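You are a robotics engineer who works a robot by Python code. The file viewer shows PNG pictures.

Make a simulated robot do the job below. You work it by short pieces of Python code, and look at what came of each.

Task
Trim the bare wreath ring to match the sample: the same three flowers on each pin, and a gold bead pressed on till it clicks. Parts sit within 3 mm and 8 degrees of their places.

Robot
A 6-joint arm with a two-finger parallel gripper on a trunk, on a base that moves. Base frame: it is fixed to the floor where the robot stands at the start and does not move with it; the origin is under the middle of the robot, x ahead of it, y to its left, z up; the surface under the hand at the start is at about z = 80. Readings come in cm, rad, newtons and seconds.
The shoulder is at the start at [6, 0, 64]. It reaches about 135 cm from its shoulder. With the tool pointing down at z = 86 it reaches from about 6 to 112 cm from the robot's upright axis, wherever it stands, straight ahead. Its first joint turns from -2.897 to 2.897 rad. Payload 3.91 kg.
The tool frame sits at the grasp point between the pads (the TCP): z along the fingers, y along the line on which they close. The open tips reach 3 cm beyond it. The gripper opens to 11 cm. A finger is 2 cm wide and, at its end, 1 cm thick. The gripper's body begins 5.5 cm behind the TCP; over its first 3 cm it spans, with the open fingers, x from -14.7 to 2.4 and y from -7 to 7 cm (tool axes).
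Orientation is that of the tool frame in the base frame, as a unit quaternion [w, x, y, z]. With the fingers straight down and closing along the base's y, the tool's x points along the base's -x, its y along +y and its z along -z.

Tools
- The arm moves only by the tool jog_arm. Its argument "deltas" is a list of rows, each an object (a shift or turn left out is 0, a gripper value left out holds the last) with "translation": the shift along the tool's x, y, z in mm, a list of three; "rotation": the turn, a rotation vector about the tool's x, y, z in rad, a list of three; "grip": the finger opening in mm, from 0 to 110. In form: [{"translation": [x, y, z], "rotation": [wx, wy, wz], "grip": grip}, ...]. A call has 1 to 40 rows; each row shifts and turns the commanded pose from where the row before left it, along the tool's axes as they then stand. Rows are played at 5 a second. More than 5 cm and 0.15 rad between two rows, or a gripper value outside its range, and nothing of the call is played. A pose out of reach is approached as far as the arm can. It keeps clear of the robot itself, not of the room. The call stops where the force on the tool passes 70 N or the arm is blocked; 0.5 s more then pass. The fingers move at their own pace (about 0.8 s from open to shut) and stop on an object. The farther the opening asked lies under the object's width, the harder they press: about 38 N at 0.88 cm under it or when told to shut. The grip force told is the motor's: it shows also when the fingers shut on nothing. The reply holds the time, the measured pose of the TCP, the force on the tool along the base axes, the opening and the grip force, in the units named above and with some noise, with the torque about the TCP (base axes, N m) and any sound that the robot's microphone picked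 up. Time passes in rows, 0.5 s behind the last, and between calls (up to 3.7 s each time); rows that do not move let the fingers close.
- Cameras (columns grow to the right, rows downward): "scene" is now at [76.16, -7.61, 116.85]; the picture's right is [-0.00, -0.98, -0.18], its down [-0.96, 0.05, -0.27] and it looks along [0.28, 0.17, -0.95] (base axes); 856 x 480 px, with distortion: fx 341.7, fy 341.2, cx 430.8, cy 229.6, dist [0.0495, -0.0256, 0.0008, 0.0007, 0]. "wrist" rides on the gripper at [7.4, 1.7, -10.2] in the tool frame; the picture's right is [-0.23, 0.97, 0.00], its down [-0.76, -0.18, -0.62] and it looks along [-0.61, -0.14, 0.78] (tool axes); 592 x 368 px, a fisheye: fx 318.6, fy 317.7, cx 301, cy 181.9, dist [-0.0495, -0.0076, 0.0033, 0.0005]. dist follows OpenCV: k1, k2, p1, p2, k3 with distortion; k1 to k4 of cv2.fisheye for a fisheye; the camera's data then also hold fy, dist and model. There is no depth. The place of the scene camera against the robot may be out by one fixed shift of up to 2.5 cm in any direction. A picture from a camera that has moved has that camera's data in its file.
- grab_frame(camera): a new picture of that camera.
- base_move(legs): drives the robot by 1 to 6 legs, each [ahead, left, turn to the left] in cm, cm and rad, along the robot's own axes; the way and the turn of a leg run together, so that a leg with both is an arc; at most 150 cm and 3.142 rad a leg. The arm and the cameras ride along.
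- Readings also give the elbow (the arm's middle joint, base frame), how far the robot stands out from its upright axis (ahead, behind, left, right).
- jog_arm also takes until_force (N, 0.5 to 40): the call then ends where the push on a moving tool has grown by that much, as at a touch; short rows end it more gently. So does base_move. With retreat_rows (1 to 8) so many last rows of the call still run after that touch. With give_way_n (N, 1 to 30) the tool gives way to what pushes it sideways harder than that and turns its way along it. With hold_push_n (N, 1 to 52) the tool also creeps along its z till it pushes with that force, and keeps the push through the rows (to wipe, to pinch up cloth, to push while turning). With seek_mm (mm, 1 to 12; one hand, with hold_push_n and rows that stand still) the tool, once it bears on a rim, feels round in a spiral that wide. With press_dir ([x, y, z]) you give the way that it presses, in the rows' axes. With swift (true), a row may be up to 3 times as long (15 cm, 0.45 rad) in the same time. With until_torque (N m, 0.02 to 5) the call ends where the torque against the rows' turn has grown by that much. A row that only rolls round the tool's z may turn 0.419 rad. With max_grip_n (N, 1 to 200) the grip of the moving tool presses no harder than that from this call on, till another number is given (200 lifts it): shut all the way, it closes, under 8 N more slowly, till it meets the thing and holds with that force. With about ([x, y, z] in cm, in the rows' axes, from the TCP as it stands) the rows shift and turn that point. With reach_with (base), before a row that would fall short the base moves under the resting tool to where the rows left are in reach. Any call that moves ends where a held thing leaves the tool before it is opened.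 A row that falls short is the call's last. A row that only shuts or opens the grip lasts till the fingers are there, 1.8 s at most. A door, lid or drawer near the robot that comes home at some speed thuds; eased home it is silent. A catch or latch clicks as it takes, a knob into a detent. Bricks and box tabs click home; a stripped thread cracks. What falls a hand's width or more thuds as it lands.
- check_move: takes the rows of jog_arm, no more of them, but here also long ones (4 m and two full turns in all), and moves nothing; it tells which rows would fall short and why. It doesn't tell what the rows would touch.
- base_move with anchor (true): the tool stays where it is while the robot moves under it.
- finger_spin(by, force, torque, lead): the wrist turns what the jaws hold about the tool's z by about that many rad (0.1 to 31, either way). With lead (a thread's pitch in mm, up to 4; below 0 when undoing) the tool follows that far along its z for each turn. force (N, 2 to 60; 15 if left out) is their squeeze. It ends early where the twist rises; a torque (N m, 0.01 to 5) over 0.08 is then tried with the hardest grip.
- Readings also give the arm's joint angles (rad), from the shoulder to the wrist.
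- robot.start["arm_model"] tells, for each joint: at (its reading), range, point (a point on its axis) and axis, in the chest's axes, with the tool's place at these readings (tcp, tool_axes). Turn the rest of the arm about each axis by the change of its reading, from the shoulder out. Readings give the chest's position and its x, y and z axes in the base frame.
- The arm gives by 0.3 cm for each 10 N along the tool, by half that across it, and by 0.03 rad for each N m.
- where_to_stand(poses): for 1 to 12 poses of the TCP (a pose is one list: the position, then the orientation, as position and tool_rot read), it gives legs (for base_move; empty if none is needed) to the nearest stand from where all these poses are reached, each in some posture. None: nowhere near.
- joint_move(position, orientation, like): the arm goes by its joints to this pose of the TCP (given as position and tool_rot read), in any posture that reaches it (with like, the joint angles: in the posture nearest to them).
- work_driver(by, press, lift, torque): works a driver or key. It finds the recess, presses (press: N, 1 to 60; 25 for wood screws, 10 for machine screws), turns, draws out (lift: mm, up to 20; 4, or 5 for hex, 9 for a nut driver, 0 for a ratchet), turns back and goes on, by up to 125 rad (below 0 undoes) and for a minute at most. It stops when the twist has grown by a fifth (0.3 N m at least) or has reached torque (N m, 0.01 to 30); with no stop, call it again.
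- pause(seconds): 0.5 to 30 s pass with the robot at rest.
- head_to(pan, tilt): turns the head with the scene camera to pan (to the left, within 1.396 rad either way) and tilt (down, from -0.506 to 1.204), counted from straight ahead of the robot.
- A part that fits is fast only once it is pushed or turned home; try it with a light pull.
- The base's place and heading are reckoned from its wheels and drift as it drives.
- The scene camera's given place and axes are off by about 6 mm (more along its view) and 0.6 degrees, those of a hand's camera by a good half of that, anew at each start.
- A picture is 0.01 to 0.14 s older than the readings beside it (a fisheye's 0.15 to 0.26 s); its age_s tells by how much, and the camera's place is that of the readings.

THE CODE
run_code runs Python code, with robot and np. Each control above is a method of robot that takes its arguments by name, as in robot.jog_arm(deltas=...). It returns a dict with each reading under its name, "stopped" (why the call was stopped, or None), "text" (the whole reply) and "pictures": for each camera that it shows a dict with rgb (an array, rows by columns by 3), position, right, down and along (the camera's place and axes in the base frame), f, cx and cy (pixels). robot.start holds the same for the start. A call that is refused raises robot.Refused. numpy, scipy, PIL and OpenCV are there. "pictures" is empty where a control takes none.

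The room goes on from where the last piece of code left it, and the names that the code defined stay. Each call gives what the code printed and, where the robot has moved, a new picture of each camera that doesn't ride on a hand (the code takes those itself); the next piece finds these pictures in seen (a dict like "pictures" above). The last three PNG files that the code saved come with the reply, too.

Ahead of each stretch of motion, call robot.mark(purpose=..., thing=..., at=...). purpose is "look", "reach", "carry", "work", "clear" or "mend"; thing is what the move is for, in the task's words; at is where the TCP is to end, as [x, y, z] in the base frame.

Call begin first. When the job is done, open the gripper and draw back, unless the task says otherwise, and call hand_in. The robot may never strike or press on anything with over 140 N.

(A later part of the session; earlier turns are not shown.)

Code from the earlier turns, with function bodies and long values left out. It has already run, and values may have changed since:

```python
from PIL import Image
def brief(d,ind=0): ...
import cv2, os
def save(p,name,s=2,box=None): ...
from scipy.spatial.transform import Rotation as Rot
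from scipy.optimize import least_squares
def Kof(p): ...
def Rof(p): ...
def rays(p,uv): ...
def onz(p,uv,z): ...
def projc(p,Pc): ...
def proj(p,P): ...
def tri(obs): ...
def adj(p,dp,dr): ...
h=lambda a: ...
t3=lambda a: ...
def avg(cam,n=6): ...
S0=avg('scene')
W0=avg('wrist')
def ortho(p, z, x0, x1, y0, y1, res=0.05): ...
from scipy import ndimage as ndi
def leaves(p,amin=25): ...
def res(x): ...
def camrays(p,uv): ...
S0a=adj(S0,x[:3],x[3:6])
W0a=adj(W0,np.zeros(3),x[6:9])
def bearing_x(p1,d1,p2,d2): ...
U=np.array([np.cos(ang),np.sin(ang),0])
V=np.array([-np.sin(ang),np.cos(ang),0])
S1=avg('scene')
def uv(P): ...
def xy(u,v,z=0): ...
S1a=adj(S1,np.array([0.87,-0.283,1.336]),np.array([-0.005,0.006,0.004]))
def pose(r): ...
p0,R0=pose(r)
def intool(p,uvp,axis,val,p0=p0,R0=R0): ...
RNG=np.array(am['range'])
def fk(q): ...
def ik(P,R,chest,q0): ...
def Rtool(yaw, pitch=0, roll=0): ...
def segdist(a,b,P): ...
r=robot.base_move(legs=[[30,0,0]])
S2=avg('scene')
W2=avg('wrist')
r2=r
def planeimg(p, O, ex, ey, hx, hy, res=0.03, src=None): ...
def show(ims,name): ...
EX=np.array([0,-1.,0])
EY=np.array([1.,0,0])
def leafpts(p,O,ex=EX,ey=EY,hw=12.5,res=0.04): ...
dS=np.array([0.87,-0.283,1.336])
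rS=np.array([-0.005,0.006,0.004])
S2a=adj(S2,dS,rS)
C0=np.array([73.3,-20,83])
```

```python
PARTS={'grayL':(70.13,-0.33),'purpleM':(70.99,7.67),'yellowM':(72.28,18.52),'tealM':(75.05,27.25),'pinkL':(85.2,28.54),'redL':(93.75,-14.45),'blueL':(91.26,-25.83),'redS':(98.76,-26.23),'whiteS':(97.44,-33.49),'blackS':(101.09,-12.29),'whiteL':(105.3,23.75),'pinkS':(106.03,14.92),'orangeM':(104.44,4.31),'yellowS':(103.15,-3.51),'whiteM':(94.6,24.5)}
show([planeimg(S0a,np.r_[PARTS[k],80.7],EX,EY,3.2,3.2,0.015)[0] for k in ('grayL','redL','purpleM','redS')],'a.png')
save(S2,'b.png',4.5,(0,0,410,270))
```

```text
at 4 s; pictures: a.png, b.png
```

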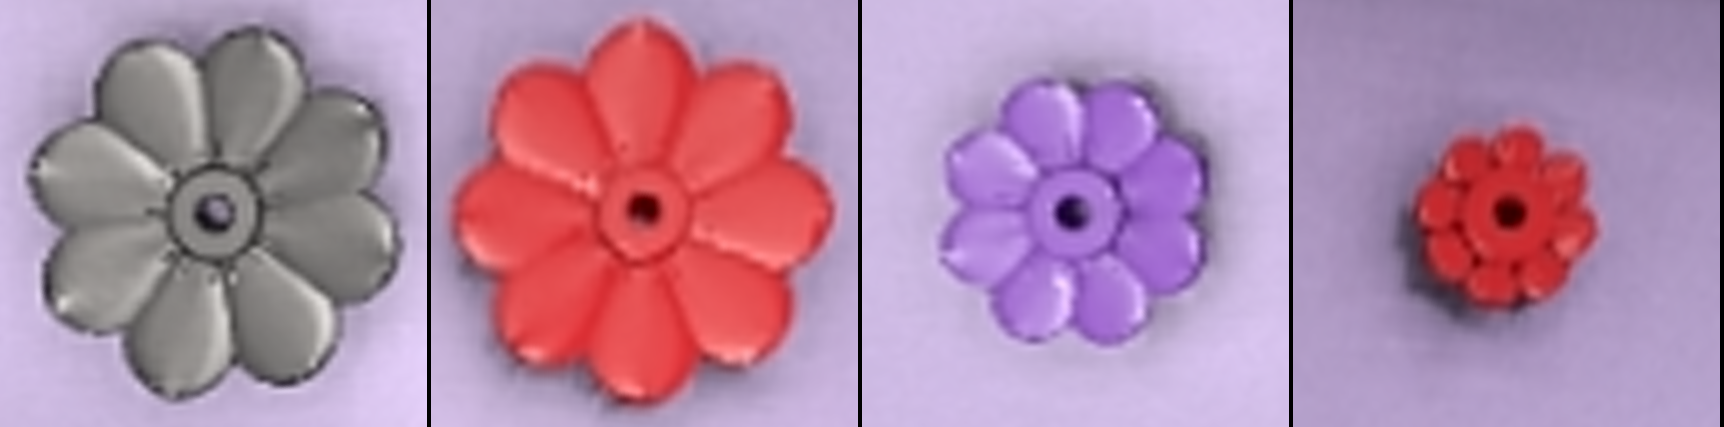

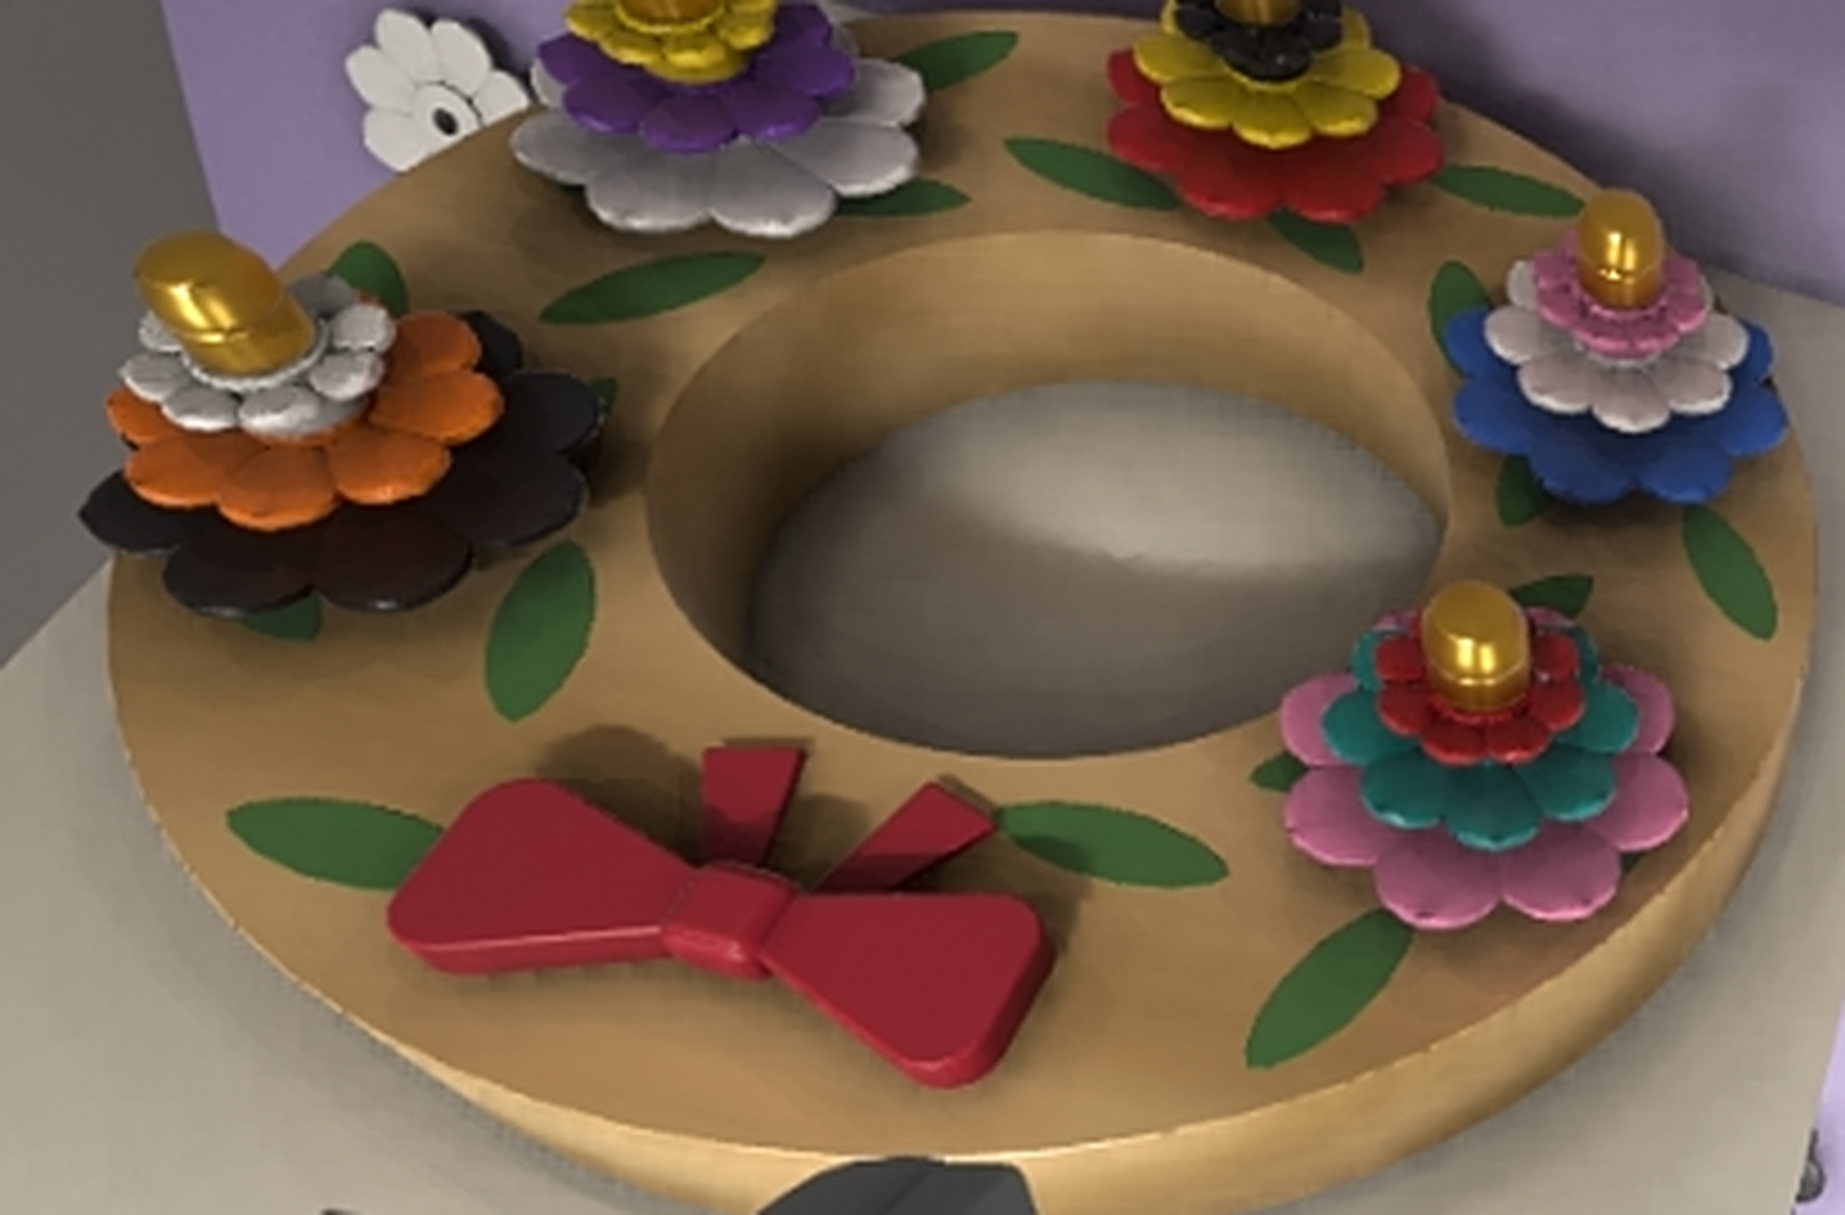

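```python
from scipy.optimize import minimize
RAD={'L':2.85,'M':2.05,'S':1.37}
PH=np.radians(np.arange(0,360,2.5))
def outline(R,th,ph=PH):
    f=((ph-th+np.pi/8)%(np.pi/4)-np.pi/8)/(np.pi/8)
    r=R*(1-0.155*np.abs(f)**2.0); dr=-R*0.155*2*f/(np.pi/8)
    c,s=np.cos(ph),np.sin(ph); P=np.c_[r*c,r*s]; T=np.c_[dr*c-r*s,dr*s+r*c]; N=np.c_[T[:,1],-T[:,0]]; N/=np.linalg.norm(N,axis=1,keepdims=True)
    return P,N,np.abs(f)
def samp(img,u):
    return np.stack([ndi.map_coordinates(img[...,c],[u[:,1],u[:,0]],order=1,mode='nearest') for c in range(3)],1)
def fitflower(p,O,R,ex=np.array([1.,0,0]),ey=np.array([0,1.,0]),search=0.6,mask=None,freeR=True,th0=None):
    # returns centre (3d), petal angle from ex toward ey (deg, mod 45), radius, score
    img=p['f32']; O=np.array(O,float); E=np.array([ex,ey])
    px=np.linalg.norm(O-np.array(p['position']))/p['f']; dl=max(px*(1.5 if p['model']=='fisheye' else 1.0),0.04)
    def score(a,dl):
        P,N,f=outline(a[3],a[2]); P=P+a[:2]
        ui=proj(p,O+(P-dl*N)@E);uo=proj(p,O+(P+dl*N)@E)
        ok=(uo[:,0]>0)&(uo[:,1]>0)&(uo[:,0]<img.shape[1]-1)&(uo[:,1]<img.shape[0]-1)&(f<0.9)
        if mask is not None: ok&=mask(O+P@E,uo)
        if ok.sum()<20: return 0
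        d=np.linalg.norm(samp(img,ui)-samp(img,uo),axis=1)
        return np.sqrt(d[ok]+5).mean()
    best=None; g=np.arange(-search,search+1e-6,0.15) if search>0 else [0]
    for dx in g:
        for dy in g:
            for th in (np.radians([0,11.25,22.5,33.75]) if th0 is None else [np.radians(th0)]):
                s=score(np.array([dx,dy,th,R]),max(dl,0.12))
                if best is None or s>best[0]: best=(s,[dx,dy,th])
    if freeR:
        x0=np.r_[best[1],R]; o=minimize(lambda a:-score(a,dl),x0,method='Nelder-Mead',options=dict(initial_simplex=np.vstack([x0,x0+np.diag([.07,.07,.1,.05])]),xatol=1e-3,fatol=1e-4)); a=o.x
    else:
        x0=np.array(best[1]); o=minimize(lambda a:-score(np.r_[a,R],dl),x0,method='Nelder-Mead',options=dict(initial_simplex=np.vstack([x0,x0+np.diag([.07,.07,.1])]),xatol=1e-3,fatol=1e-4)); a=np.r_[o.x,R]
    return O+a[:2]@E,np.degrees(a[2])%45,a[3],-o.fun
W2a=adj(W2,np.zeros(3),np.zeros(3))
PIC={'S0':S0,'W0':W0,'S1':S1,'S2':S2,'W2':W2}; APX={'S0':S0a,'W0':W0a,'S1':S1a,'S2':S2a,'W2':W2a}
vis={'S0':['grayL','purpleM','yellowM','tealM','redL','blueL','redS','whiteS','blackS','pinkS','yellowS','orangeM','whiteL'],
'W0':['grayL','purpleM','yellowM','tealM','pinkL','redL','blueL','redS','whiteS'],'S2':['redL','blueL','whiteS'],
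'W2':['redL','blueL','redS','whiteS','blackS','pinkS','yellowS','orangeM','whiteL']}
OBS=[]
for pn,ks in vis.items():
    for k in ks:
        c,th,R,s=fitflower(APX[pn],np.r_[PARTS[k],80.7],RAD[k[-1]],search=0.75)
        print(pn,k,c,round(th,1),round(R,2),round(s,1)); OBS.append((pn,k,proj(APX[pn],c)[0],0.3))
```

```text
S0 grayL [70.163 -0.379 80.7  ] 29.7 2.9 11.6
S0 purpleM [70.991  7.745 80.7  ] 19.7 2.06 8.8
S0 yellowM [72.295 18.547 80.7  ] 34.8 2.05 12.6
S0 tealM [75.09  27.249 80.7  ] 42.8 2.06 9.4
S0 redL [ 93.784 -14.418  80.7  ] 0.8 2.83 10.5
S0 blueL [ 91.285 -25.854  80.7  ] 18.1 2.82 10.4
S0 redS [ 98.726 -26.242  80.7  ] 33.0 1.36 10.8
S0 whiteS [ 97.447 -33.462  80.7  ] 6.4 1.37 15.2
S0 blackS [101.063 -12.256  80.7  ] 27.1 1.41 11.8
S0 pinkS [106.047  14.892  80.7  ] 8.9 1.34 8.9
S0 yellowS [103.098  -3.524  80.7  ] 8.2 1.35 11.1
S0 orangeM [104.375   4.298  80.7  ] 44.7 2.03 8.4
S0 whiteL [105.243  23.806  80.7  ] 25.8 2.83 11.4
W0 grayL [70.169 -0.324 80.7  ] 29.5 2.84 11.4
W0 purpleM [71.019  7.686 80.7  ] 19.2 2.14 8.1
W0 yellowM [72.303 18.555 80.7  ] 34.3 2.05 10.0
W0 tealM [75.057 27.012 80.7  ] 43.7 2.14 8.4
W0 pinkL [85.217 28.481 80.7  ] 11.0 2.78 8.9
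W0 redL [ 93.703 -14.431  80.7  ] 0.9 2.79 10.8
W0 blueL [ 91.264 -25.864  80.7  ] 17.1 2.78 9.5
W0 redS [ 98.652 -26.187  80.7  ] 33.7 1.28 10.2
W0 whiteS [ 97.501 -33.551  80.7  ] 6.5 1.41 10.5
S2 redL [ 94.205 -14.682  80.7  ] 0.7 2.81 9.9
S2 blueL [ 91.699 -26.161  80.7  ] 18.1 2.84 10.9
S2 whiteS [ 97.94  -33.875  80.7  ] 7.2 1.37 15.2
W2 redL [ 94.258 -14.251  80.7  ] 0.4 2.82 9.5
W2 blueL [ 91.849 -25.635  80.7  ] 18.2 2.79 9.6
W2 redS [ 99.249 -25.969  80.7  ] 33.4 1.28 10.7
W2 whiteS [ 98.015 -33.233  80.7  ] 8.5 1.39 11.0
W2 blackS [101.601 -12.049  80.7  ] 29.0 1.31 11.3
W2 pinkS [106.34   15.055  80.7  ] 8.7 1.35 7.7
W2 yellowS [103.498  -3.319  80.7  ] 8.6 1.34 9.4
W2 orangeM [104.684   4.456  80.7  ] 3.4 1.99 8.5
W2 whiteL [105.507  23.955  80.7  ] 26.1 2.81 10.9
at 4 s; pictures: none, as the robot has not moved
```

```python
def leafpts(p,O,ex=EX,ey=EY,hw=12.5,res=0.04):
    im,XX,YY=planeimg(p,O,ex,ey,hw,hw,res)
    g=(im[...,1]-im[...,0])/(im.sum(2)/3+10)
    m=(g>(0.03 if p['model']=='fisheye' else 0.08))&(im[...,1]>im[...,2]+8); lab,n=ndi.label(m); out=[]
    for i,sl in enumerate(ndi.find_objects(lab)):
        mm=lab[sl]==i+1; a=mm.sum()*res*res
        if not 1.3<a<4.5: continue
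        X=XX[sl][mm];Y=YY[sl][mm]; ev=np.sqrt(np.linalg.eigvalsh(np.cov(X,Y)))
        fill=a/(4*np.pi*ev[0]*ev[1])
        if fill>0.994 and 2.55<ev[1]*4<3.25: out.append(np.array(O)+X.mean()*ex+Y.mean()*ey)
    return np.array(out)
LEAF=[]
for pn in ('S0','W0','S1','S2'):
    n=0
    for P in leafpts(APX[pn],C0):
        d=[np.linalg.norm(P-q) for q in LEAF]
        if d and min(d)<1.0: i=int(np.argmin(d))
        else: LEAF.append(P); i=len(LEAF)-1
        OBS.append((pn,'leaf%d'%i,proj(APX[pn],P)[0],0.15 if pn[0]=='S' else 0.3)); n+=1
    print(pn,n)
print(len(LEAF))
c5=lambda a:(np.array(a)+.5)/5-.5+[495,230]; c7=lambda a:(np.array(a)+.5)/7-.5+[440,135]
for k,a in {'pb1':(287,396),'pt1':(310,390),'pb2':(264,862),'pt2':(294,903),'pb3':(700,1237),'pb4':(1200,1089),'pt4':(1335,1155),'pb5':(1221,570),'pt5':(1351,578)}.items(): OBS.append(('S0',k,c5(a),0.4))
for k,a in {'pb1':(368,549),'pt1':(388,641),'pb2':(257,952),'pt2':(265,1058),'pb3':(573,1196),'pt3':(602,1313),'pb4':(1038,1114),'pt4':(1097,1230),'pb5':(1285,744),'pt5':(1369,849)}.items(): OBS.append(('S2',k,c7(a),0.4))
for k,a in {'pt3':(1148,114),'pb3':(1130,110),'pt4':(1379,37),'pb4':(1339,38)}.items(): OBS.append(('S1',k,h(a),0.6))
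TOOL={'W0':pose(robot.start),'S0':pose(robot.start),'S1':(p0,R0),'S2':pose(r2),'W2':pose(r2)}
def cam_true(p,t,rv):
    R=Rof(p); q=dict(p); q['position']=np.array(p['position'])+R@t; q['right'],q['down'],q['along']=(R@Rot.from_rotvec(rv).as_matrix()).T; return q
def world_adj(p,od):
    Rr=Rot.from_rotvec(od[3:6]).as_matrix(); c=np.array([60,0,100.]); q=dict(p); q['position']=c+Rr@(np.array(p['position'])-c)+od[:3]; q['right'],q['down'],q['along']=(Rr@Rof(p)).T; return q
FING=[('W2',(1,1),t3((1224,298))),('W2',(-1,1),t3((1228,398))),('W2',(1,-1),t3((571,435))),('W2',(-1,-1),t3((612,515))),
      ('S2',(-1,1),h((450,517))),('S2',(1,1),h((497,643))),('S2',(-1,-1),h((1535,565))),('S2',(1,-1),h((1451,694)))]
ptn=sorted({o[1] for o in OBS}); 
def init_pt(k):
    z=80.7 if k in PARTS else 86.1 if k[:2]=='pt' else 83
    o=[o for o in OBS if o[1]==k][-1]; return onz(APX[o[0]],o[2],z)
def cams(x):
    tw,rw,ts,rs,t0,od=x[0:3],x[3:6],x[6:9],x[9:12],x[12:18],x[18:24]
    return {'W2':cam_true(W2,tw,rw),'S2':cam_true(S2,ts,rs),'W0':world_adj(cam_true(W0,tw,rw),od),'S1':world_adj(cam_true(S1,ts,rs),od),'S0':world_adj(adj(cam_true(S0,t0[:3],rs),0,t0[3:]),od)}
def res(x):
    C=cams(x); zf,zr,zt,fa,fy,fz=x[24:30]; X=dict(zip(ptn,x[30:].reshape(-1,2)))
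    def P(k):
        if k[:2]=='pt': return np.r_[X['pb'+k[2]],zt]
        return np.r_[X[k],zf if k in PARTS else zr]
    out=[]
    for pn in C:
        ob=[o for o in OBS if o[0]==pn]
        out.append(((proj(C[pn],np.array([P(o[1]) for o in ob]))-np.array([o[2] for o in ob]))/np.array([o[3] for o in ob])[:,None]).ravel())
    for pn,(sx,sy),u in FING:
        pp,RR=TOOL[pn]; out.append((proj(C[pn],pp+RR@np.array([sx*fa,sy*fy,fz]))[0]-u)/(1.0 if pn[0]=='W' else 3))
    out+= [x[0:3]/0.3,x[3:6]/0.006,x[6:9]/1.5,x[9:12]/0.01,(Rof(S0)@x[12:15]-Rof(S1)@x[6:9])/0.4,x[15:18]/0.002,x[18:24]/[1,1,.05,.001,.001,.01],[(fa-.95)/.1,(fy-5.5)/.05,(fz-3)/.05],x[30:]*1e-5]
    return np.concatenate(out)
x0=np.r_[np.zeros(6),Rof(S1).T@dS,np.zeros(3),Rof(S0).T@dS,np.zeros(9),80.7,83,86.1,.95,5.5,3,np.array([init_pt(k)[:2] for k in ptn]).ravel()]
o=least_squares(res,x0,x_scale='jac'); o=least_squares(res,o.x,loss='soft_l1',x_scale='jac'); x=o.x
print(o.cost,len(o.fun)); print(x[:30].reshape(-1,6))
X=dict(zip(ptn,x[30:].reshape(-1,2)))
for k in ptn:
    if k[:4]!='leaf' and k[:2]!='pt': print(k,X[k],uv(np.r_[X[k],0])[:2])
CAM=cams(x); XB=x.copy(); print(o.fun[-len(x[30:])-43:-len(x[30:])])
```

```text
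S0 17
W0 17
S1 6
S2 20
21
46.97450855759323 367
[[ 0.063  0.001 -0.161 -0.004  0.004  0.002]
 [-0.16   0.075 -1.646 -0.005  0.004 -0.007]
 [-0.353 -0.88  -1.371 -0.001  0.001 -0.002]
 [ 1.05  -0.042 -0.001 -0.    -0.     0.004]
 [81.599 83.806 86.715  0.928  5.515  3.003]]
blackS [101.442 -11.739] [101.845   7.477]
blueL [ 91.863 -25.186] [94.956 -7.526]
grayL [70.974 -0.21 ] [69.757 13.093]
orangeM [104.567   4.547] [101.862  24.061]
pb1 [ 79.348 -12.962] [80.371  2.136]
pb2 [ 71.403 -11.905] [72.369  1.685]
pb3 [ 66.302 -18.088] [68.517 -5.344]
pb4 [ 68.854 -25.687] [ 72.447 -12.33 ]
pb5 [ 76.642 -27.547] [ 80.446 -12.698]
pinkL [85.695 28.352] [78.865 43.907]
pinkS [106.177  14.987] [101.488  34.617]
purpleM [71.758  7.745] [69.036 21.054]
redL [ 94.253 -13.931] [95.194  3.977]
redS [ 99.177 -25.499] [102.199  -6.464]
tealM [75.685 26.899] [69.304 40.604]
whiteL [105.346  23.744] [99.031 43.063]
whiteS [ 97.987 -32.67 ] [102.373 -13.73 ]
yellowM [72.987 18.382] [68.25  31.733]
yellowS [103.367  -3.139] [102.124  16.286]
[-0.853  0.371 -0.108 -0.112 -0.484 -0.129 -0.611  1.013 -0.397  0.038 -0.632 -0.061 -0.986 -0.074 -0.607  0.079  0.209  0.004 -0.537 -0.677  0.701  0.401
 -0.107  0.05  -1.097 -0.469  0.402 -0.706 -0.745 -0.001  0.333 -0.261  0.316 -0.816  1.05  -0.042 -0.011 -0.043 -0.115  0.374 -0.223  0.296  0.068]
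at 4 s; pictures: none, as the robot has not moved
```

```python
PB=np.array([X['pb%d'%i] for i in range(1,6)])
def circ(P):
    A=np.c_[2*P,np.ones(len(P))]; s=np.linalg.lstsq(A,(P**2).sum(1),rcond=None)[0]; return s[:2],np.sqrt(s[2]+s[:2]@s[:2])
rc,rr=circ(PB); up=(PB[0]+PB[4])/2-PB[2]; up/=np.linalg.norm(up); rt=np.array([up[1],-up[0]])
print(rc,rr,np.degrees(np.arctan2(up[1],up[0])))
loc=lambda P:np.c_[(P-rc)@rt,(P-rc)@up]
PL=loc(PB); print(PL,np.degrees(np.arctan2(PL[:,1],PL[:,0])))
LL=loc(np.array([X['leaf%d'%i] for i in range(len(LEAF))])); print(LL)
c45=lambda a:(np.array(a)+.5)/4.5-.5
# leaves seen on the sample and their rough ring coordinates
sl=[((1328,987),(-6.5,7.7)),((1112,843),(-3.2,6.3)),((1730,570),(-9.4,3.5)),((540,630),(4.6,5.4)),((655,288),(6.7,-1.0))]
obj=np.array([np.r_[LL[np.linalg.norm(LL-np.array(b),axis=1).argmin()],0] for a,b in sl]); print(obj)
n0=xy(.866,0,.5); e2=xy(-.5,0,.866); Rs0=np.array([V,e2,n0]).T
def rs(a): return (proj(CAM['S2'],a[:3]+obj@(Rot.from_rotvec(a[3:]).as_matrix()@Rs0).T)-np.array([c45(q[0]) for q in sl])).ravel()
o=least_squares(rs,np.r_[xy(87,24,93),0,0,0]); print(o.fun,uv(o.x[:3]),o.x[3:])
SO=o.x[:3];SR=Rot.from_rotvec(o.x[3:]).as_matrix()@Rs0
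show([planeimg(CAM['S2'],SO+SR[:,2]*z,SR[:,0],SR[:,1],12,12,0.027)[0]*1.5 for z in (0,0.6)],'a.png')
```

```text
[ 74.424 -19.591] 8.258390505923565 -10.49734629353081
[[-7.416  3.634]
 [-7.007 -4.37 ]
 [ 0.002 -8.259]
 [ 7.008 -4.366]
 [ 7.419  3.63 ]] [ 153.895 -148.047  -89.989  -31.923   26.073]
[[-6.492  7.226]
 [-3.144  6.031]
 [-9.183  3.189]
 [ 4.6    5.004]
 [-5.646  3.774]
 [ 8.16   5.279]
 [-6.771  0.533]
 [ 6.453  2.165]
 [-9.566 -1.678]
 [ 9.707  0.658]
 [-6.176 -2.82 ]
 [ 6.699 -1.222]
 [-4.042 -5.448]
 [-7.552 -6.102]
 [ 5.227 -4.343]
 [-0.885 -6.741]
 [ 2.499 -6.319]
 [ 8.814 -4.124]
 [ 5.695 -7.875]
 [-3.633 -9.009]
 [ 1.202 -9.623]]
[[-6.492  7.226  0.   ]
 [-3.144  6.031  0.   ]
 [-9.183  3.189  0.   ]
 [ 4.6    5.004  0.   ]
 [ 6.699 -1.222  0.   ]]
[ 3.164 -4.923 -6.722 -5.778  1.115  5.742  0.66  11.738  2.151 -6.681] [92.156 20.885 98.662] [-0.24  -0.132  0.268]
at 4 s; pictures: a.png
```

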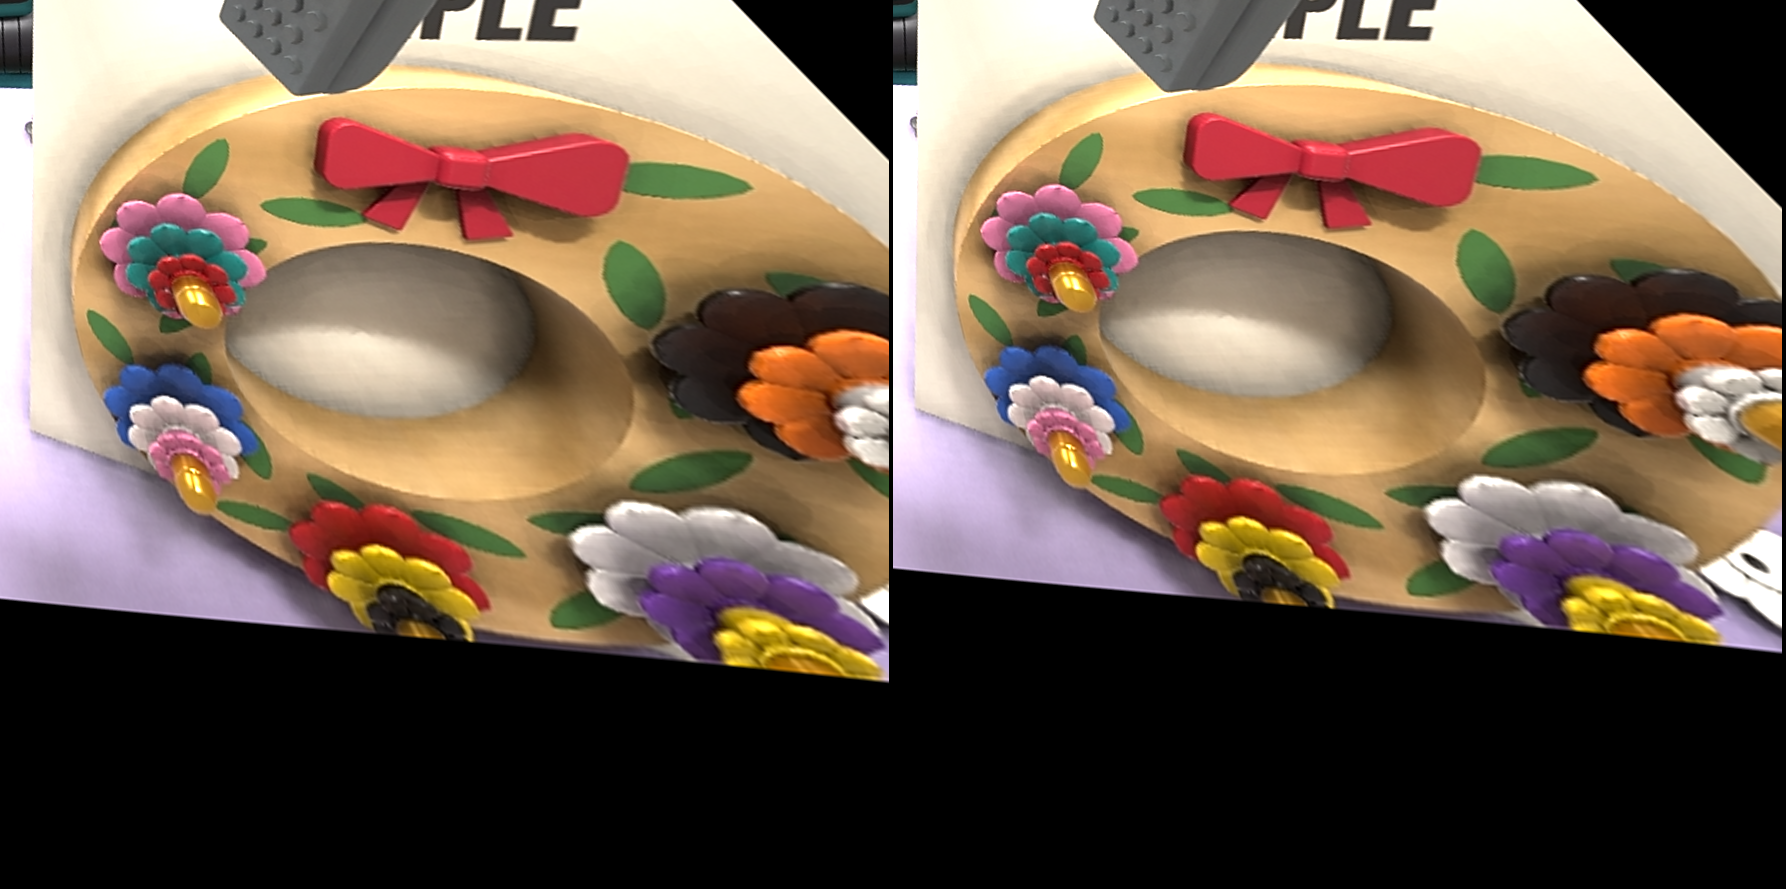

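```python
sl[2]=((1730,570),(-9.5,-1.7))
obj=np.array([np.r_[LL[np.linalg.norm(LL-np.array(b),axis=1).argmin()],0] for a,b in sl])
o=least_squares(rs,np.r_[xy(87,24,93),0,0,0]); print(o.fun,uv(o.x[:3]),o.x[3:])
SO=o.x[:3];SR=Rot.from_rotvec(o.x[3:]).as_matrix()@Rs0
show([planeimg(CAM['S2'],SO+SR[:,2]*z,SR[:,0],SR[:,1],12,12,0.027)[0]*1.5 for z in (0,0.6)],'a.png')
rows=[]
for z in (0.65,1.35,2.05):
    ims=[]
    for i in range(5):
        im=np.clip(planeimg(CAM['S2'],SO+SR@np.r_[PL[i],z],SR[:,0],SR[:,1],3.3,3.3,0.02)[0]*1.6,0,255).astype(np.uint8).copy()
        R={0.65:2.83,1.35:2.05,2.05:1.37}[z]
        cv2.circle(im,(165,165),int(R/0.02),(255,255,255),1)
        for a in range(0,360,45): cv2.line(im,(int(165+(R-.3)/.02*np.cos(np.radians(a))),int(165-(R-.3)/.02*np.sin(np.radians(a)))),(int(165+(R+.3)/.02*np.cos(np.radians(a))),int(165-(R+.3)/.02*np.sin(np.radians(a)))),(0,255,0),1)
        ims.append(im)
    rows.append(np.hstack(ims))
show(np.vstack(rows),'b.png')
```

```text
[ 0.399 -0.399 -0.592  0.625  0.036  0.003  0.204 -0.229 -0.052  0.01 ] [89.078 23.487 93.851] [-0.006 -0.002 -0.045]
at 4 s; pictures: a.png, b.png
```

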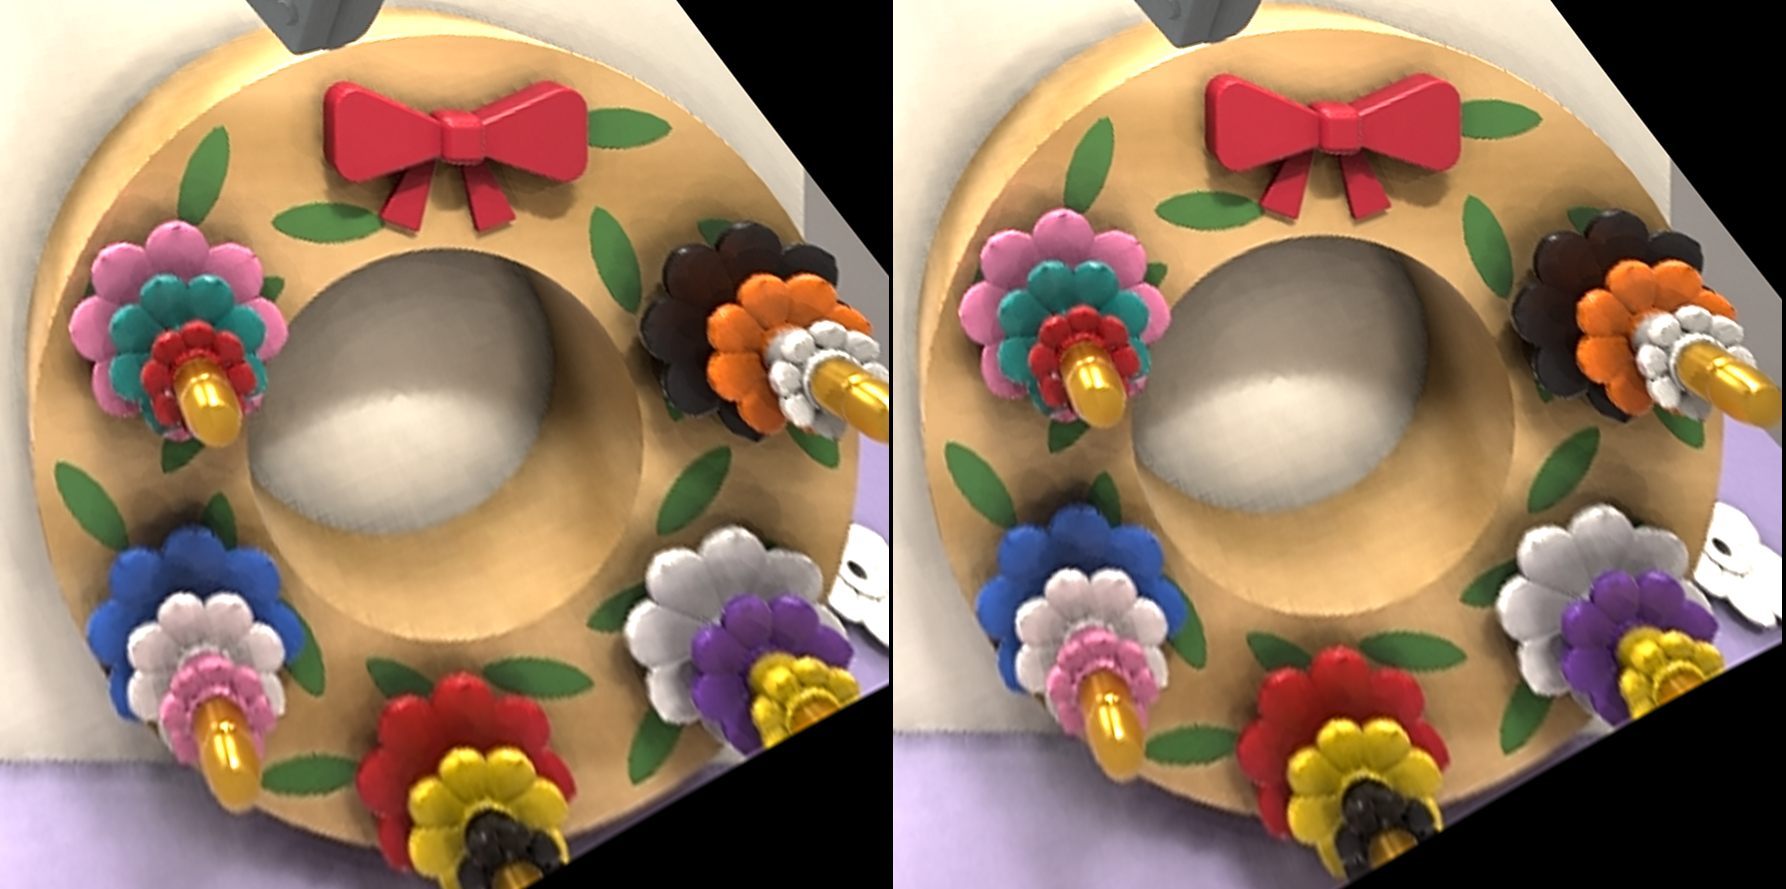

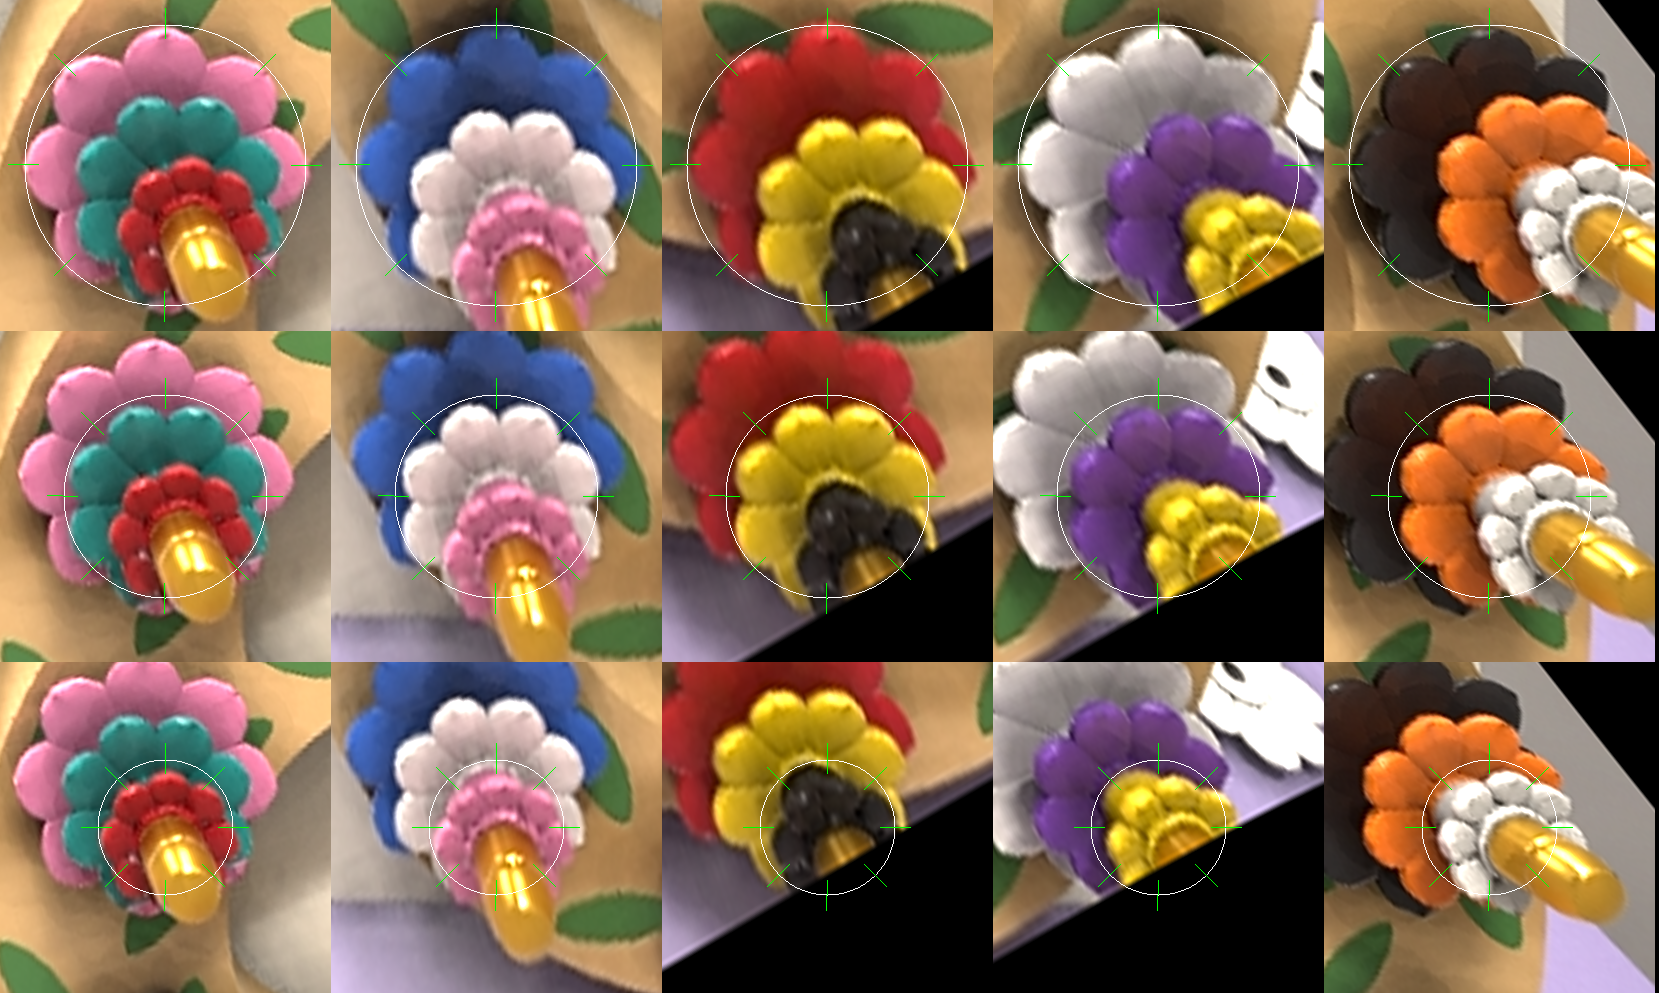

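```python
from scipy.spatial.transform import Slerp
_p,_R=pose(robot.start); _w=robot.start['pictures']['wrist']
RCT=_R.T@Rof(_w)
CHEST=np.array(r2['chest position']); CAX=np.array(r2['chest axes']).T
def toolpose(r):
    p,R=pose(r); w=r.get('pictures',{}).get('wrist')
    if w is not None:
        R2=Rof(w)@RCT.T
        if Rot.from_matrix(R2@R.T).magnitude()<0.006: R=R2
    return p,R
class St: pass
st=St(); st.p,st.R=pose(r2); st.R=Rof(W2)@RCT.T; st.g=110.; st.q=np.array(r2['joint angles']); st.mp,st.mR=st.p.copy(),st.R.copy()
def yawof(R): d=-R[:,0]; return np.degrees(np.arctan2(d@V,d@U))
def path(wps,vmax=4.4,wmax=0.135,rnd=2.0,ramp=2.0,p=None,R=None,g=None,vend=None):
    # wps: (P,R,grip). Returns dense poses and per-row poses with rounded corners
    p=st.p if p is None else p; R=st.R if R is None else R; g=st.g if g is None else g
    Q=[np.r_[p,0,g]]; Rs=[R]
    for i,(P,Rn,gn) in enumerate(wps):
        Rs.append(Rs[-1] if Rn is None else Rn); Q.append(np.r_[P,i+1,Q[-1][4] if gn is None else gn])
    Q=np.array(Q); sl=Slerp(np.arange(len(Rs)),Rot.from_matrix(np.array(Rs))); D=[Q[0]]
    for i in range(len(Q)-1):
        a=Rot.from_matrix(Rs[i+1]@Rs[i].T).magnitude(); n=max(2,int(np.hypot(np.linalg.norm(Q[i+1,:3]-Q[i,:3]),a*15)/0.05))
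        D+=list(np.linspace(Q[i],Q[i+1],n+1)[1:])
    D=np.array(D)
    if rnd>0 and len(wps)>1:
        k=min(int(3*rnd/0.05),len(D)-1); Pd=np.vstack([2*D[0]-D[1:k+1][::-1],D,2*D[-1]-D[-k-1:-1][::-1]])
        D=ndi.gaussian_filter1d(Pd,k/3.01,axis=0,truncate=3)[k:-k]; D[0]=Q[0];D[-1]=Q[-1]
    RR=sl(np.clip(D[:,3],0,len(Rs)-1))
    ds=np.maximum(np.linalg.norm(np.diff(D[:,:3],axis=0),axis=1)/vmax,(RR[1:]*RR[:-1].inv()).magnitude()/wmax)+1e-9
    s=np.r_[0,np.cumsum(ds)]; n=max(1,int(np.ceil(s[-1])))
    while True:
        w=np.minimum(1,np.minimum((np.arange(n)+.7)/ramp,(n-np.arange(n)-.3)/ramp))
        if w.sum()>=s[-1]: break
        n+=1
    t=np.cumsum(w)/w.sum()*s[-1]; E=np.array([np.interp(t,s,D[:,j]) for j in range(5)]).T
    return [(e[:3],Rr,e[4]) for e,Rr in zip(E,sl(np.clip(E[:,3],0,len(Rs)-1)).as_matrix())],[(d[:3],Rr,d[4]) for d,Rr in zip(D[::20],RR[::20].as_matrix())]+[(Q[-1,:3],Rs[-1],Q[-1,4])]
def rows_of(ps,p=None,R=None):
    p=st.p if p is None else p; R=st.R if R is None else R; out=[]; gl=st.g
    for P,Rn,g in ps:
        d={'translation':[float(v) for v in R.T@(P-p)*10],'rotation':[float(v) for v in Rot.from_matrix(R.T@Rn).as_rotvec()]}
        if abs(g-gl)>1e-3: d['grip']=float(np.clip(g,0,110)); gl=g
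        out.append(d); p,R=P,Rn
    return out
LOG=[]
def play(ps,quiet=False,**kw):
    r=robot.jog_arm(deltas=rows_of(ps),**kw); LOG.append(r)
    st.mp,st.mR=toolpose(r); st.q=np.array(r['joint angles']); st.r=r
    if r['stopped']: st.p,st.R=st.mp.copy(),st.mR.copy(); st.g=ps[-1][2]
    else: st.p,st.R,st.g=np.array(ps[-1][0]),ps[-1][1],ps[-1][2]
    if not quiet:
        extra={k:v for k,v in r.items() if k not in ('pictures','text','stopped','time','position','tool_rot','contact_force','ft_torque','grip_width','grasp_force','joint angles','elbow','robot x, y, heading','stands out','chest position','chest axes','head pan, tilt')}
        print('t%.1f'%r['time'],'n',len(ps),'uvz',uv(st.mp),'yaw %.1f'%yawof(st.mR),'err',st.mp-st.p,Rot.from_matrix(st.mR@st.R.T).as_rotvec(),'F',r['contact_force'],'T',r['ft_torque'],'w',r['grip_width'],r['grasp_force'],r['stopped'] or '',extra or '')
    return r
# ---- obstacles
def disc(c,ex,ey,R,r0=0,d=0.35):
    out=[]
    for r in np.arange(R,r0-1e-6,-d):
        a=np.linspace(0,2*np.pi,max(4,int(2*np.pi*r/d)),endpoint=False); out.append(c+r*np.cos(a)[:,None]*ex+r*np.sin(a)[:,None]*ey)
    return np.vstack(out)
def quad(a,b,c,d=0.5):
    s,t=np.meshgrid(np.linspace(0,1,int(np.linalg.norm(b-a)/d)+2),np.linspace(0,1,int(np.linalg.norm(c-a)/d)+2)); return a+s.reshape(-1,1)*(b-a)+t.reshape(-1,1)*(c-a)
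def onplane(p,u,O,n):
    d=rays(p,u); o=np.array(p['position']); return (o+d*(((O-o)@n)/(d@n))[:,None]).squeeze()
for t in (2.8,3.0,3.2): print(t,[(np.round((P-SO)@SR,1),np.round(uv(P),1)) for P in onplane(CAM['S2'],h([(889,157),(729,799)]),SO-SR[:,2]*t,SR[:,2])])
print('TL',uv(onplane(CAM['W0'],t3((1714,663)),SO-SR[:,2]*3.2,SR[:,2])),(onplane(CAM['W0'],t3((1714,663)),SO-SR[:,2]*3.2,SR[:,2])-SO)@SR)
print('neighbour sheet foot',uv(onz(CAM['S2'],h((1445,362)),80.8)),uv(onz(CAM['W2'],t3((333,103)),80.8)),'far edge',uv(onz(CAM['W2'],t3([(443,403),(1000,378),(1552,388)]),80.8)))
d=rays(CAM['W2'],t3((153,654)))[0]; o_=CAM['W2']['position']; print('sheet top',uv(o_+d*((-20.3-o_@V)/(d@V))))
print('corner',uv(np.r_[bearing_x(CAM['W2']['position'],rays(CAM['W2'],t3((1700,348)))[0],CAM['W0']['position'],rays(CAM['W0'],t3((1680,630)))[0]),0]))
print('support',uv(onz(CAM['S0'],h([(815,648),(563,583)]),81)))
```

```text
2.8 [(array([-12.9, -12.2,  -2.8]), array([92.2, 10.4, 81.9])), (array([-13.1,  15.5,  -2.8]), array([ 78.3,  11. , 106. ]))]
3.0 [(array([-12.9, -12.5,  -3. ]), array([92.2, 10.4, 81.6])), (array([-13.1,  15.5,  -3. ]), array([ 78.1,  11. , 105.9]))]
3.2 [(array([-12.9, -12.8,  -3.2]), array([92.1, 10.4, 81.3])), (array([-13.1,  15.5,  -3.2]), array([ 77.9,  11. , 105.7]))]
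TL [ 78.723  36.675 106.244] [12.635 16.274 -3.2  ]
neighbour sheet foot [ 88.405 -20.851  80.8  ] [ 88.484 -20.716  80.8  ] far edge [[107.499 -18.183  80.8  ]
 [107.731  13.513  80.8  ]
 [107.225  49.709  80.8  ]]
sheet top [102.996 -20.3   106.316]
corner [107.498  77.658   0.   ]
support [[76.195 16.173 81.   ]
 [76.912 31.927 81.   ]]
at 4 s; pictures: none, as the robot has not moved
```

```python
from scipy.spatial import cKDTree
WALL=107.4; ZT=80.8
def build_obst(stacks=None):
    S=lambda a,b,c:SO+SR@np.array([a,b,c]); ex,ey=SR[:,0],SR[:,1]; O={}
    O['board']=np.vstack([quad(S(-13.1,-13,z),S(13.1,-13,z),S(-13.1,16,z)) for z in (-3.1,-3.5)])
    O['sring']=np.vstack([disc(S(0,0,0),ex,ey,11.3,5.3)]+[disc(S(0,0,z),ex,ey,11.3,11.3) for z in np.arange(-3,0,.4)]+[quad(S(-3.6,7,.8),S(3.6,7,.8),S(-3.6,10,.8))])
    O['sstack']=np.vstack([disc(S(*q,z),ex,ey,R) for q in PL for z,R in ((.8,2.85),(1.6,2.05),(2.4,1.37),(3,.65),(3.5,.65),(4.0,.45))])
    sup=[]
    for a in (-7.9,7.9):
        A=S(a,-13,-3.5);B=S(a,11,-3.5);C=A-xy(17,-.8,0); s,t=np.meshgrid(np.linspace(0,1,45),np.linspace(0,1,45)); m=s+t<=1; sup.append(A+s[m][:,None]*(B-A)+t[m][:,None]*(C-A))
    O['support']=np.vstack(sup)
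    O['sheet']=quad(xy(88.3,-20.5,ZT),xy(88.3,-50,ZT),xy(103.5,-20.2,107.5),0.7)
    O['sheet']=np.vstack([O['sheet'],quad(xy(95,-24,ZT),xy(107,-24,ZT),xy(95,-24,92),0.7)])
    O['wall']=quad(xy(WALL,-30,ZT),xy(WALL,60,ZT),xy(WALL,-30,135),0.6)
    z=np.array([0,0,1.]); O['ring']=np.vstack([disc(np.r_[rc,ZT+3],U,V,11.3,5.3)])
    O['pins']=np.vstack([np.c_[np.tile(q,(9,1)),np.linspace(ZT+3,ZT+6.2,9)] for q in PB])
    global OB; OB={k:(v,cKDTree(v)) for k,v in O.items()}
build_obst()
def handboxes(g):
    w=g/20
    return {'finger+':([-1,w,-1],[1,w+1.1,3]),'finger-':([-1,-w-1.1,-1],[1,-w,3]),'froot+':([-1.2,w,-7],[1.2,w+1.7,-1]),'froot-':([-1.2,-w-1.7,-7],[1.2,-w,-1]),
     'body':([-2.4,-5.3,-13],[2.4,5.3,-5.5]),'wrist':([-4,-4,-24.5],[4,4,-13]),'cam':([2.4,-0.6,-13],[9.0,4,-9.2]),'headlow':([-7,-4.5,-8],[-2,4.5,-2.7]),'headup':([-11.5,-4.5,-16.5],[-2,4.5,-8])}
def clearance(P,R,g,q=None,skip=()):
    out={}
    for k,(pts,T) in OB.items():
        idx=T.query_ball_point(P-8*R[:,2],26)
        if not idx: continue
        L=(pts[idx]-P)@R
        for b,(lo,hi) in handboxes(g).items():
            if (b[:6],k) in skip: continue
            e=np.maximum(np.array(lo)-L,L-np.array(hi)); d=np.where((e<0).all(1),e.max(1),np.linalg.norm(np.maximum(e,0),axis=1)).min(); out[b+'/'+k]=d
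    if q is not None:
        pts=fk(q)[2]@CAX.T+CHEST
        for k in ('board','sring','sheet'): out['forearm/'+k]=segdist(pts[4],pts[5],OB[k][0])-4.5
    return out
def ikw(P,R,q0): return ik(CAX.T@(P-CHEST),CAX.T@R,np.zeros(3),q0)
def check(dense,lim=2.0,q=None,skip=()):
    q=st.q if q is None else q; best={}; qs=[]
    for i,(P,R,g) in enumerate(dense):
        q,c=ikw(P,R,q); qs.append(q)
        for k,d in clearance(P,R,g,q,skip).items():
            if d<best.get(k,(99,))[0]: best[k]=(d,i)
    qs=np.array(qs); mar=np.minimum(qs-RNG[:,0],RNG[:,1]-qs).min(0); mar[2]=9
    print('clear:',', '.join('%s %.1f@%d'%(k,d,i) for k,(d,i) in sorted(best.items(),key=lambda t:t[1][0]) if d<lim) or 'all>%.1f'%lim,'| n',len(dense),'joint margin %.2f'%mar.min())
    return min([d for d,i in best.values()]+[99]),q
ps,dn=path([(xy(92.5,5.5,105),Rtool(-45),90)]); d,q=check(dn,3)
ps2,dn2=path([(xy(95.2,4,93),Rtool(-101),70)],p=ps[-1][0],R=ps[-1][1],g=90); check(dn2,3,q)
if d>1.5:
    robot.mark(purpose='reach',thing='large red flower',at=list(map(float,xy(95.2,4,84))))
    r=play(ps); print(r['text']); 
    S3=avg('scene');W3=avg('wrist'); r3=r; print(S3['position'],st.mR.T@(S3['position']-st.mp)); save(W3,'w.png',2)
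```

```text
clear: headup/wall 2.9@11 | n 19 joint margin 0.30
clear: all>3.0 | n 21 joint margin 0.48
t6.7 n 9 uvz [ 92.315   5.496 105.05 ] yaw -44.9 err [-0.182  0.03   0.05 ] [-0.001 -0.002  0.002] F [-0.4, -0.3, 0.2] T [0.0, -0.03, 0.01] w 9.04 0.1  {"joints allow a turn about the tool's z of": [2.094, -3.665]}
time: 6.7
position: [91.71, -11.9, 105.05]
tool_rot: [0.001, 0.467, 0.884, 0.0]
contact_force: [-0.4, -0.3, 0.2]
ft_torque: [0.0, -0.03, 0.01]
grip_width: 9.04
grasp_force: 0.1
joint angles: [0.223, -0.038, 0.0, 1.651, 0.0, 1.524, 0.761]
elbow: [37.81, -0.29, 123.48]
joints allow a turn about the tool's z of: [2.094, -3.665]
robot x, y, heading: [29.16, -0.31, 0.017]
stands out: [71.2, 30.5, 30.5, 30.5]
chest position: [35.53, 0.09, 63.99]
chest axes: [[0.9999, 0.0128, -0.0028], [-0.0128, 0.9999, 0.0004], [0.0028, -0.0004, 1.0]]
head pan, tilt: [0.061, 0.529]
[ 94.87 -15.3  106.34] [-4.592  0.695 -1.281]
at 7 s; pictures: scene, w.png
```

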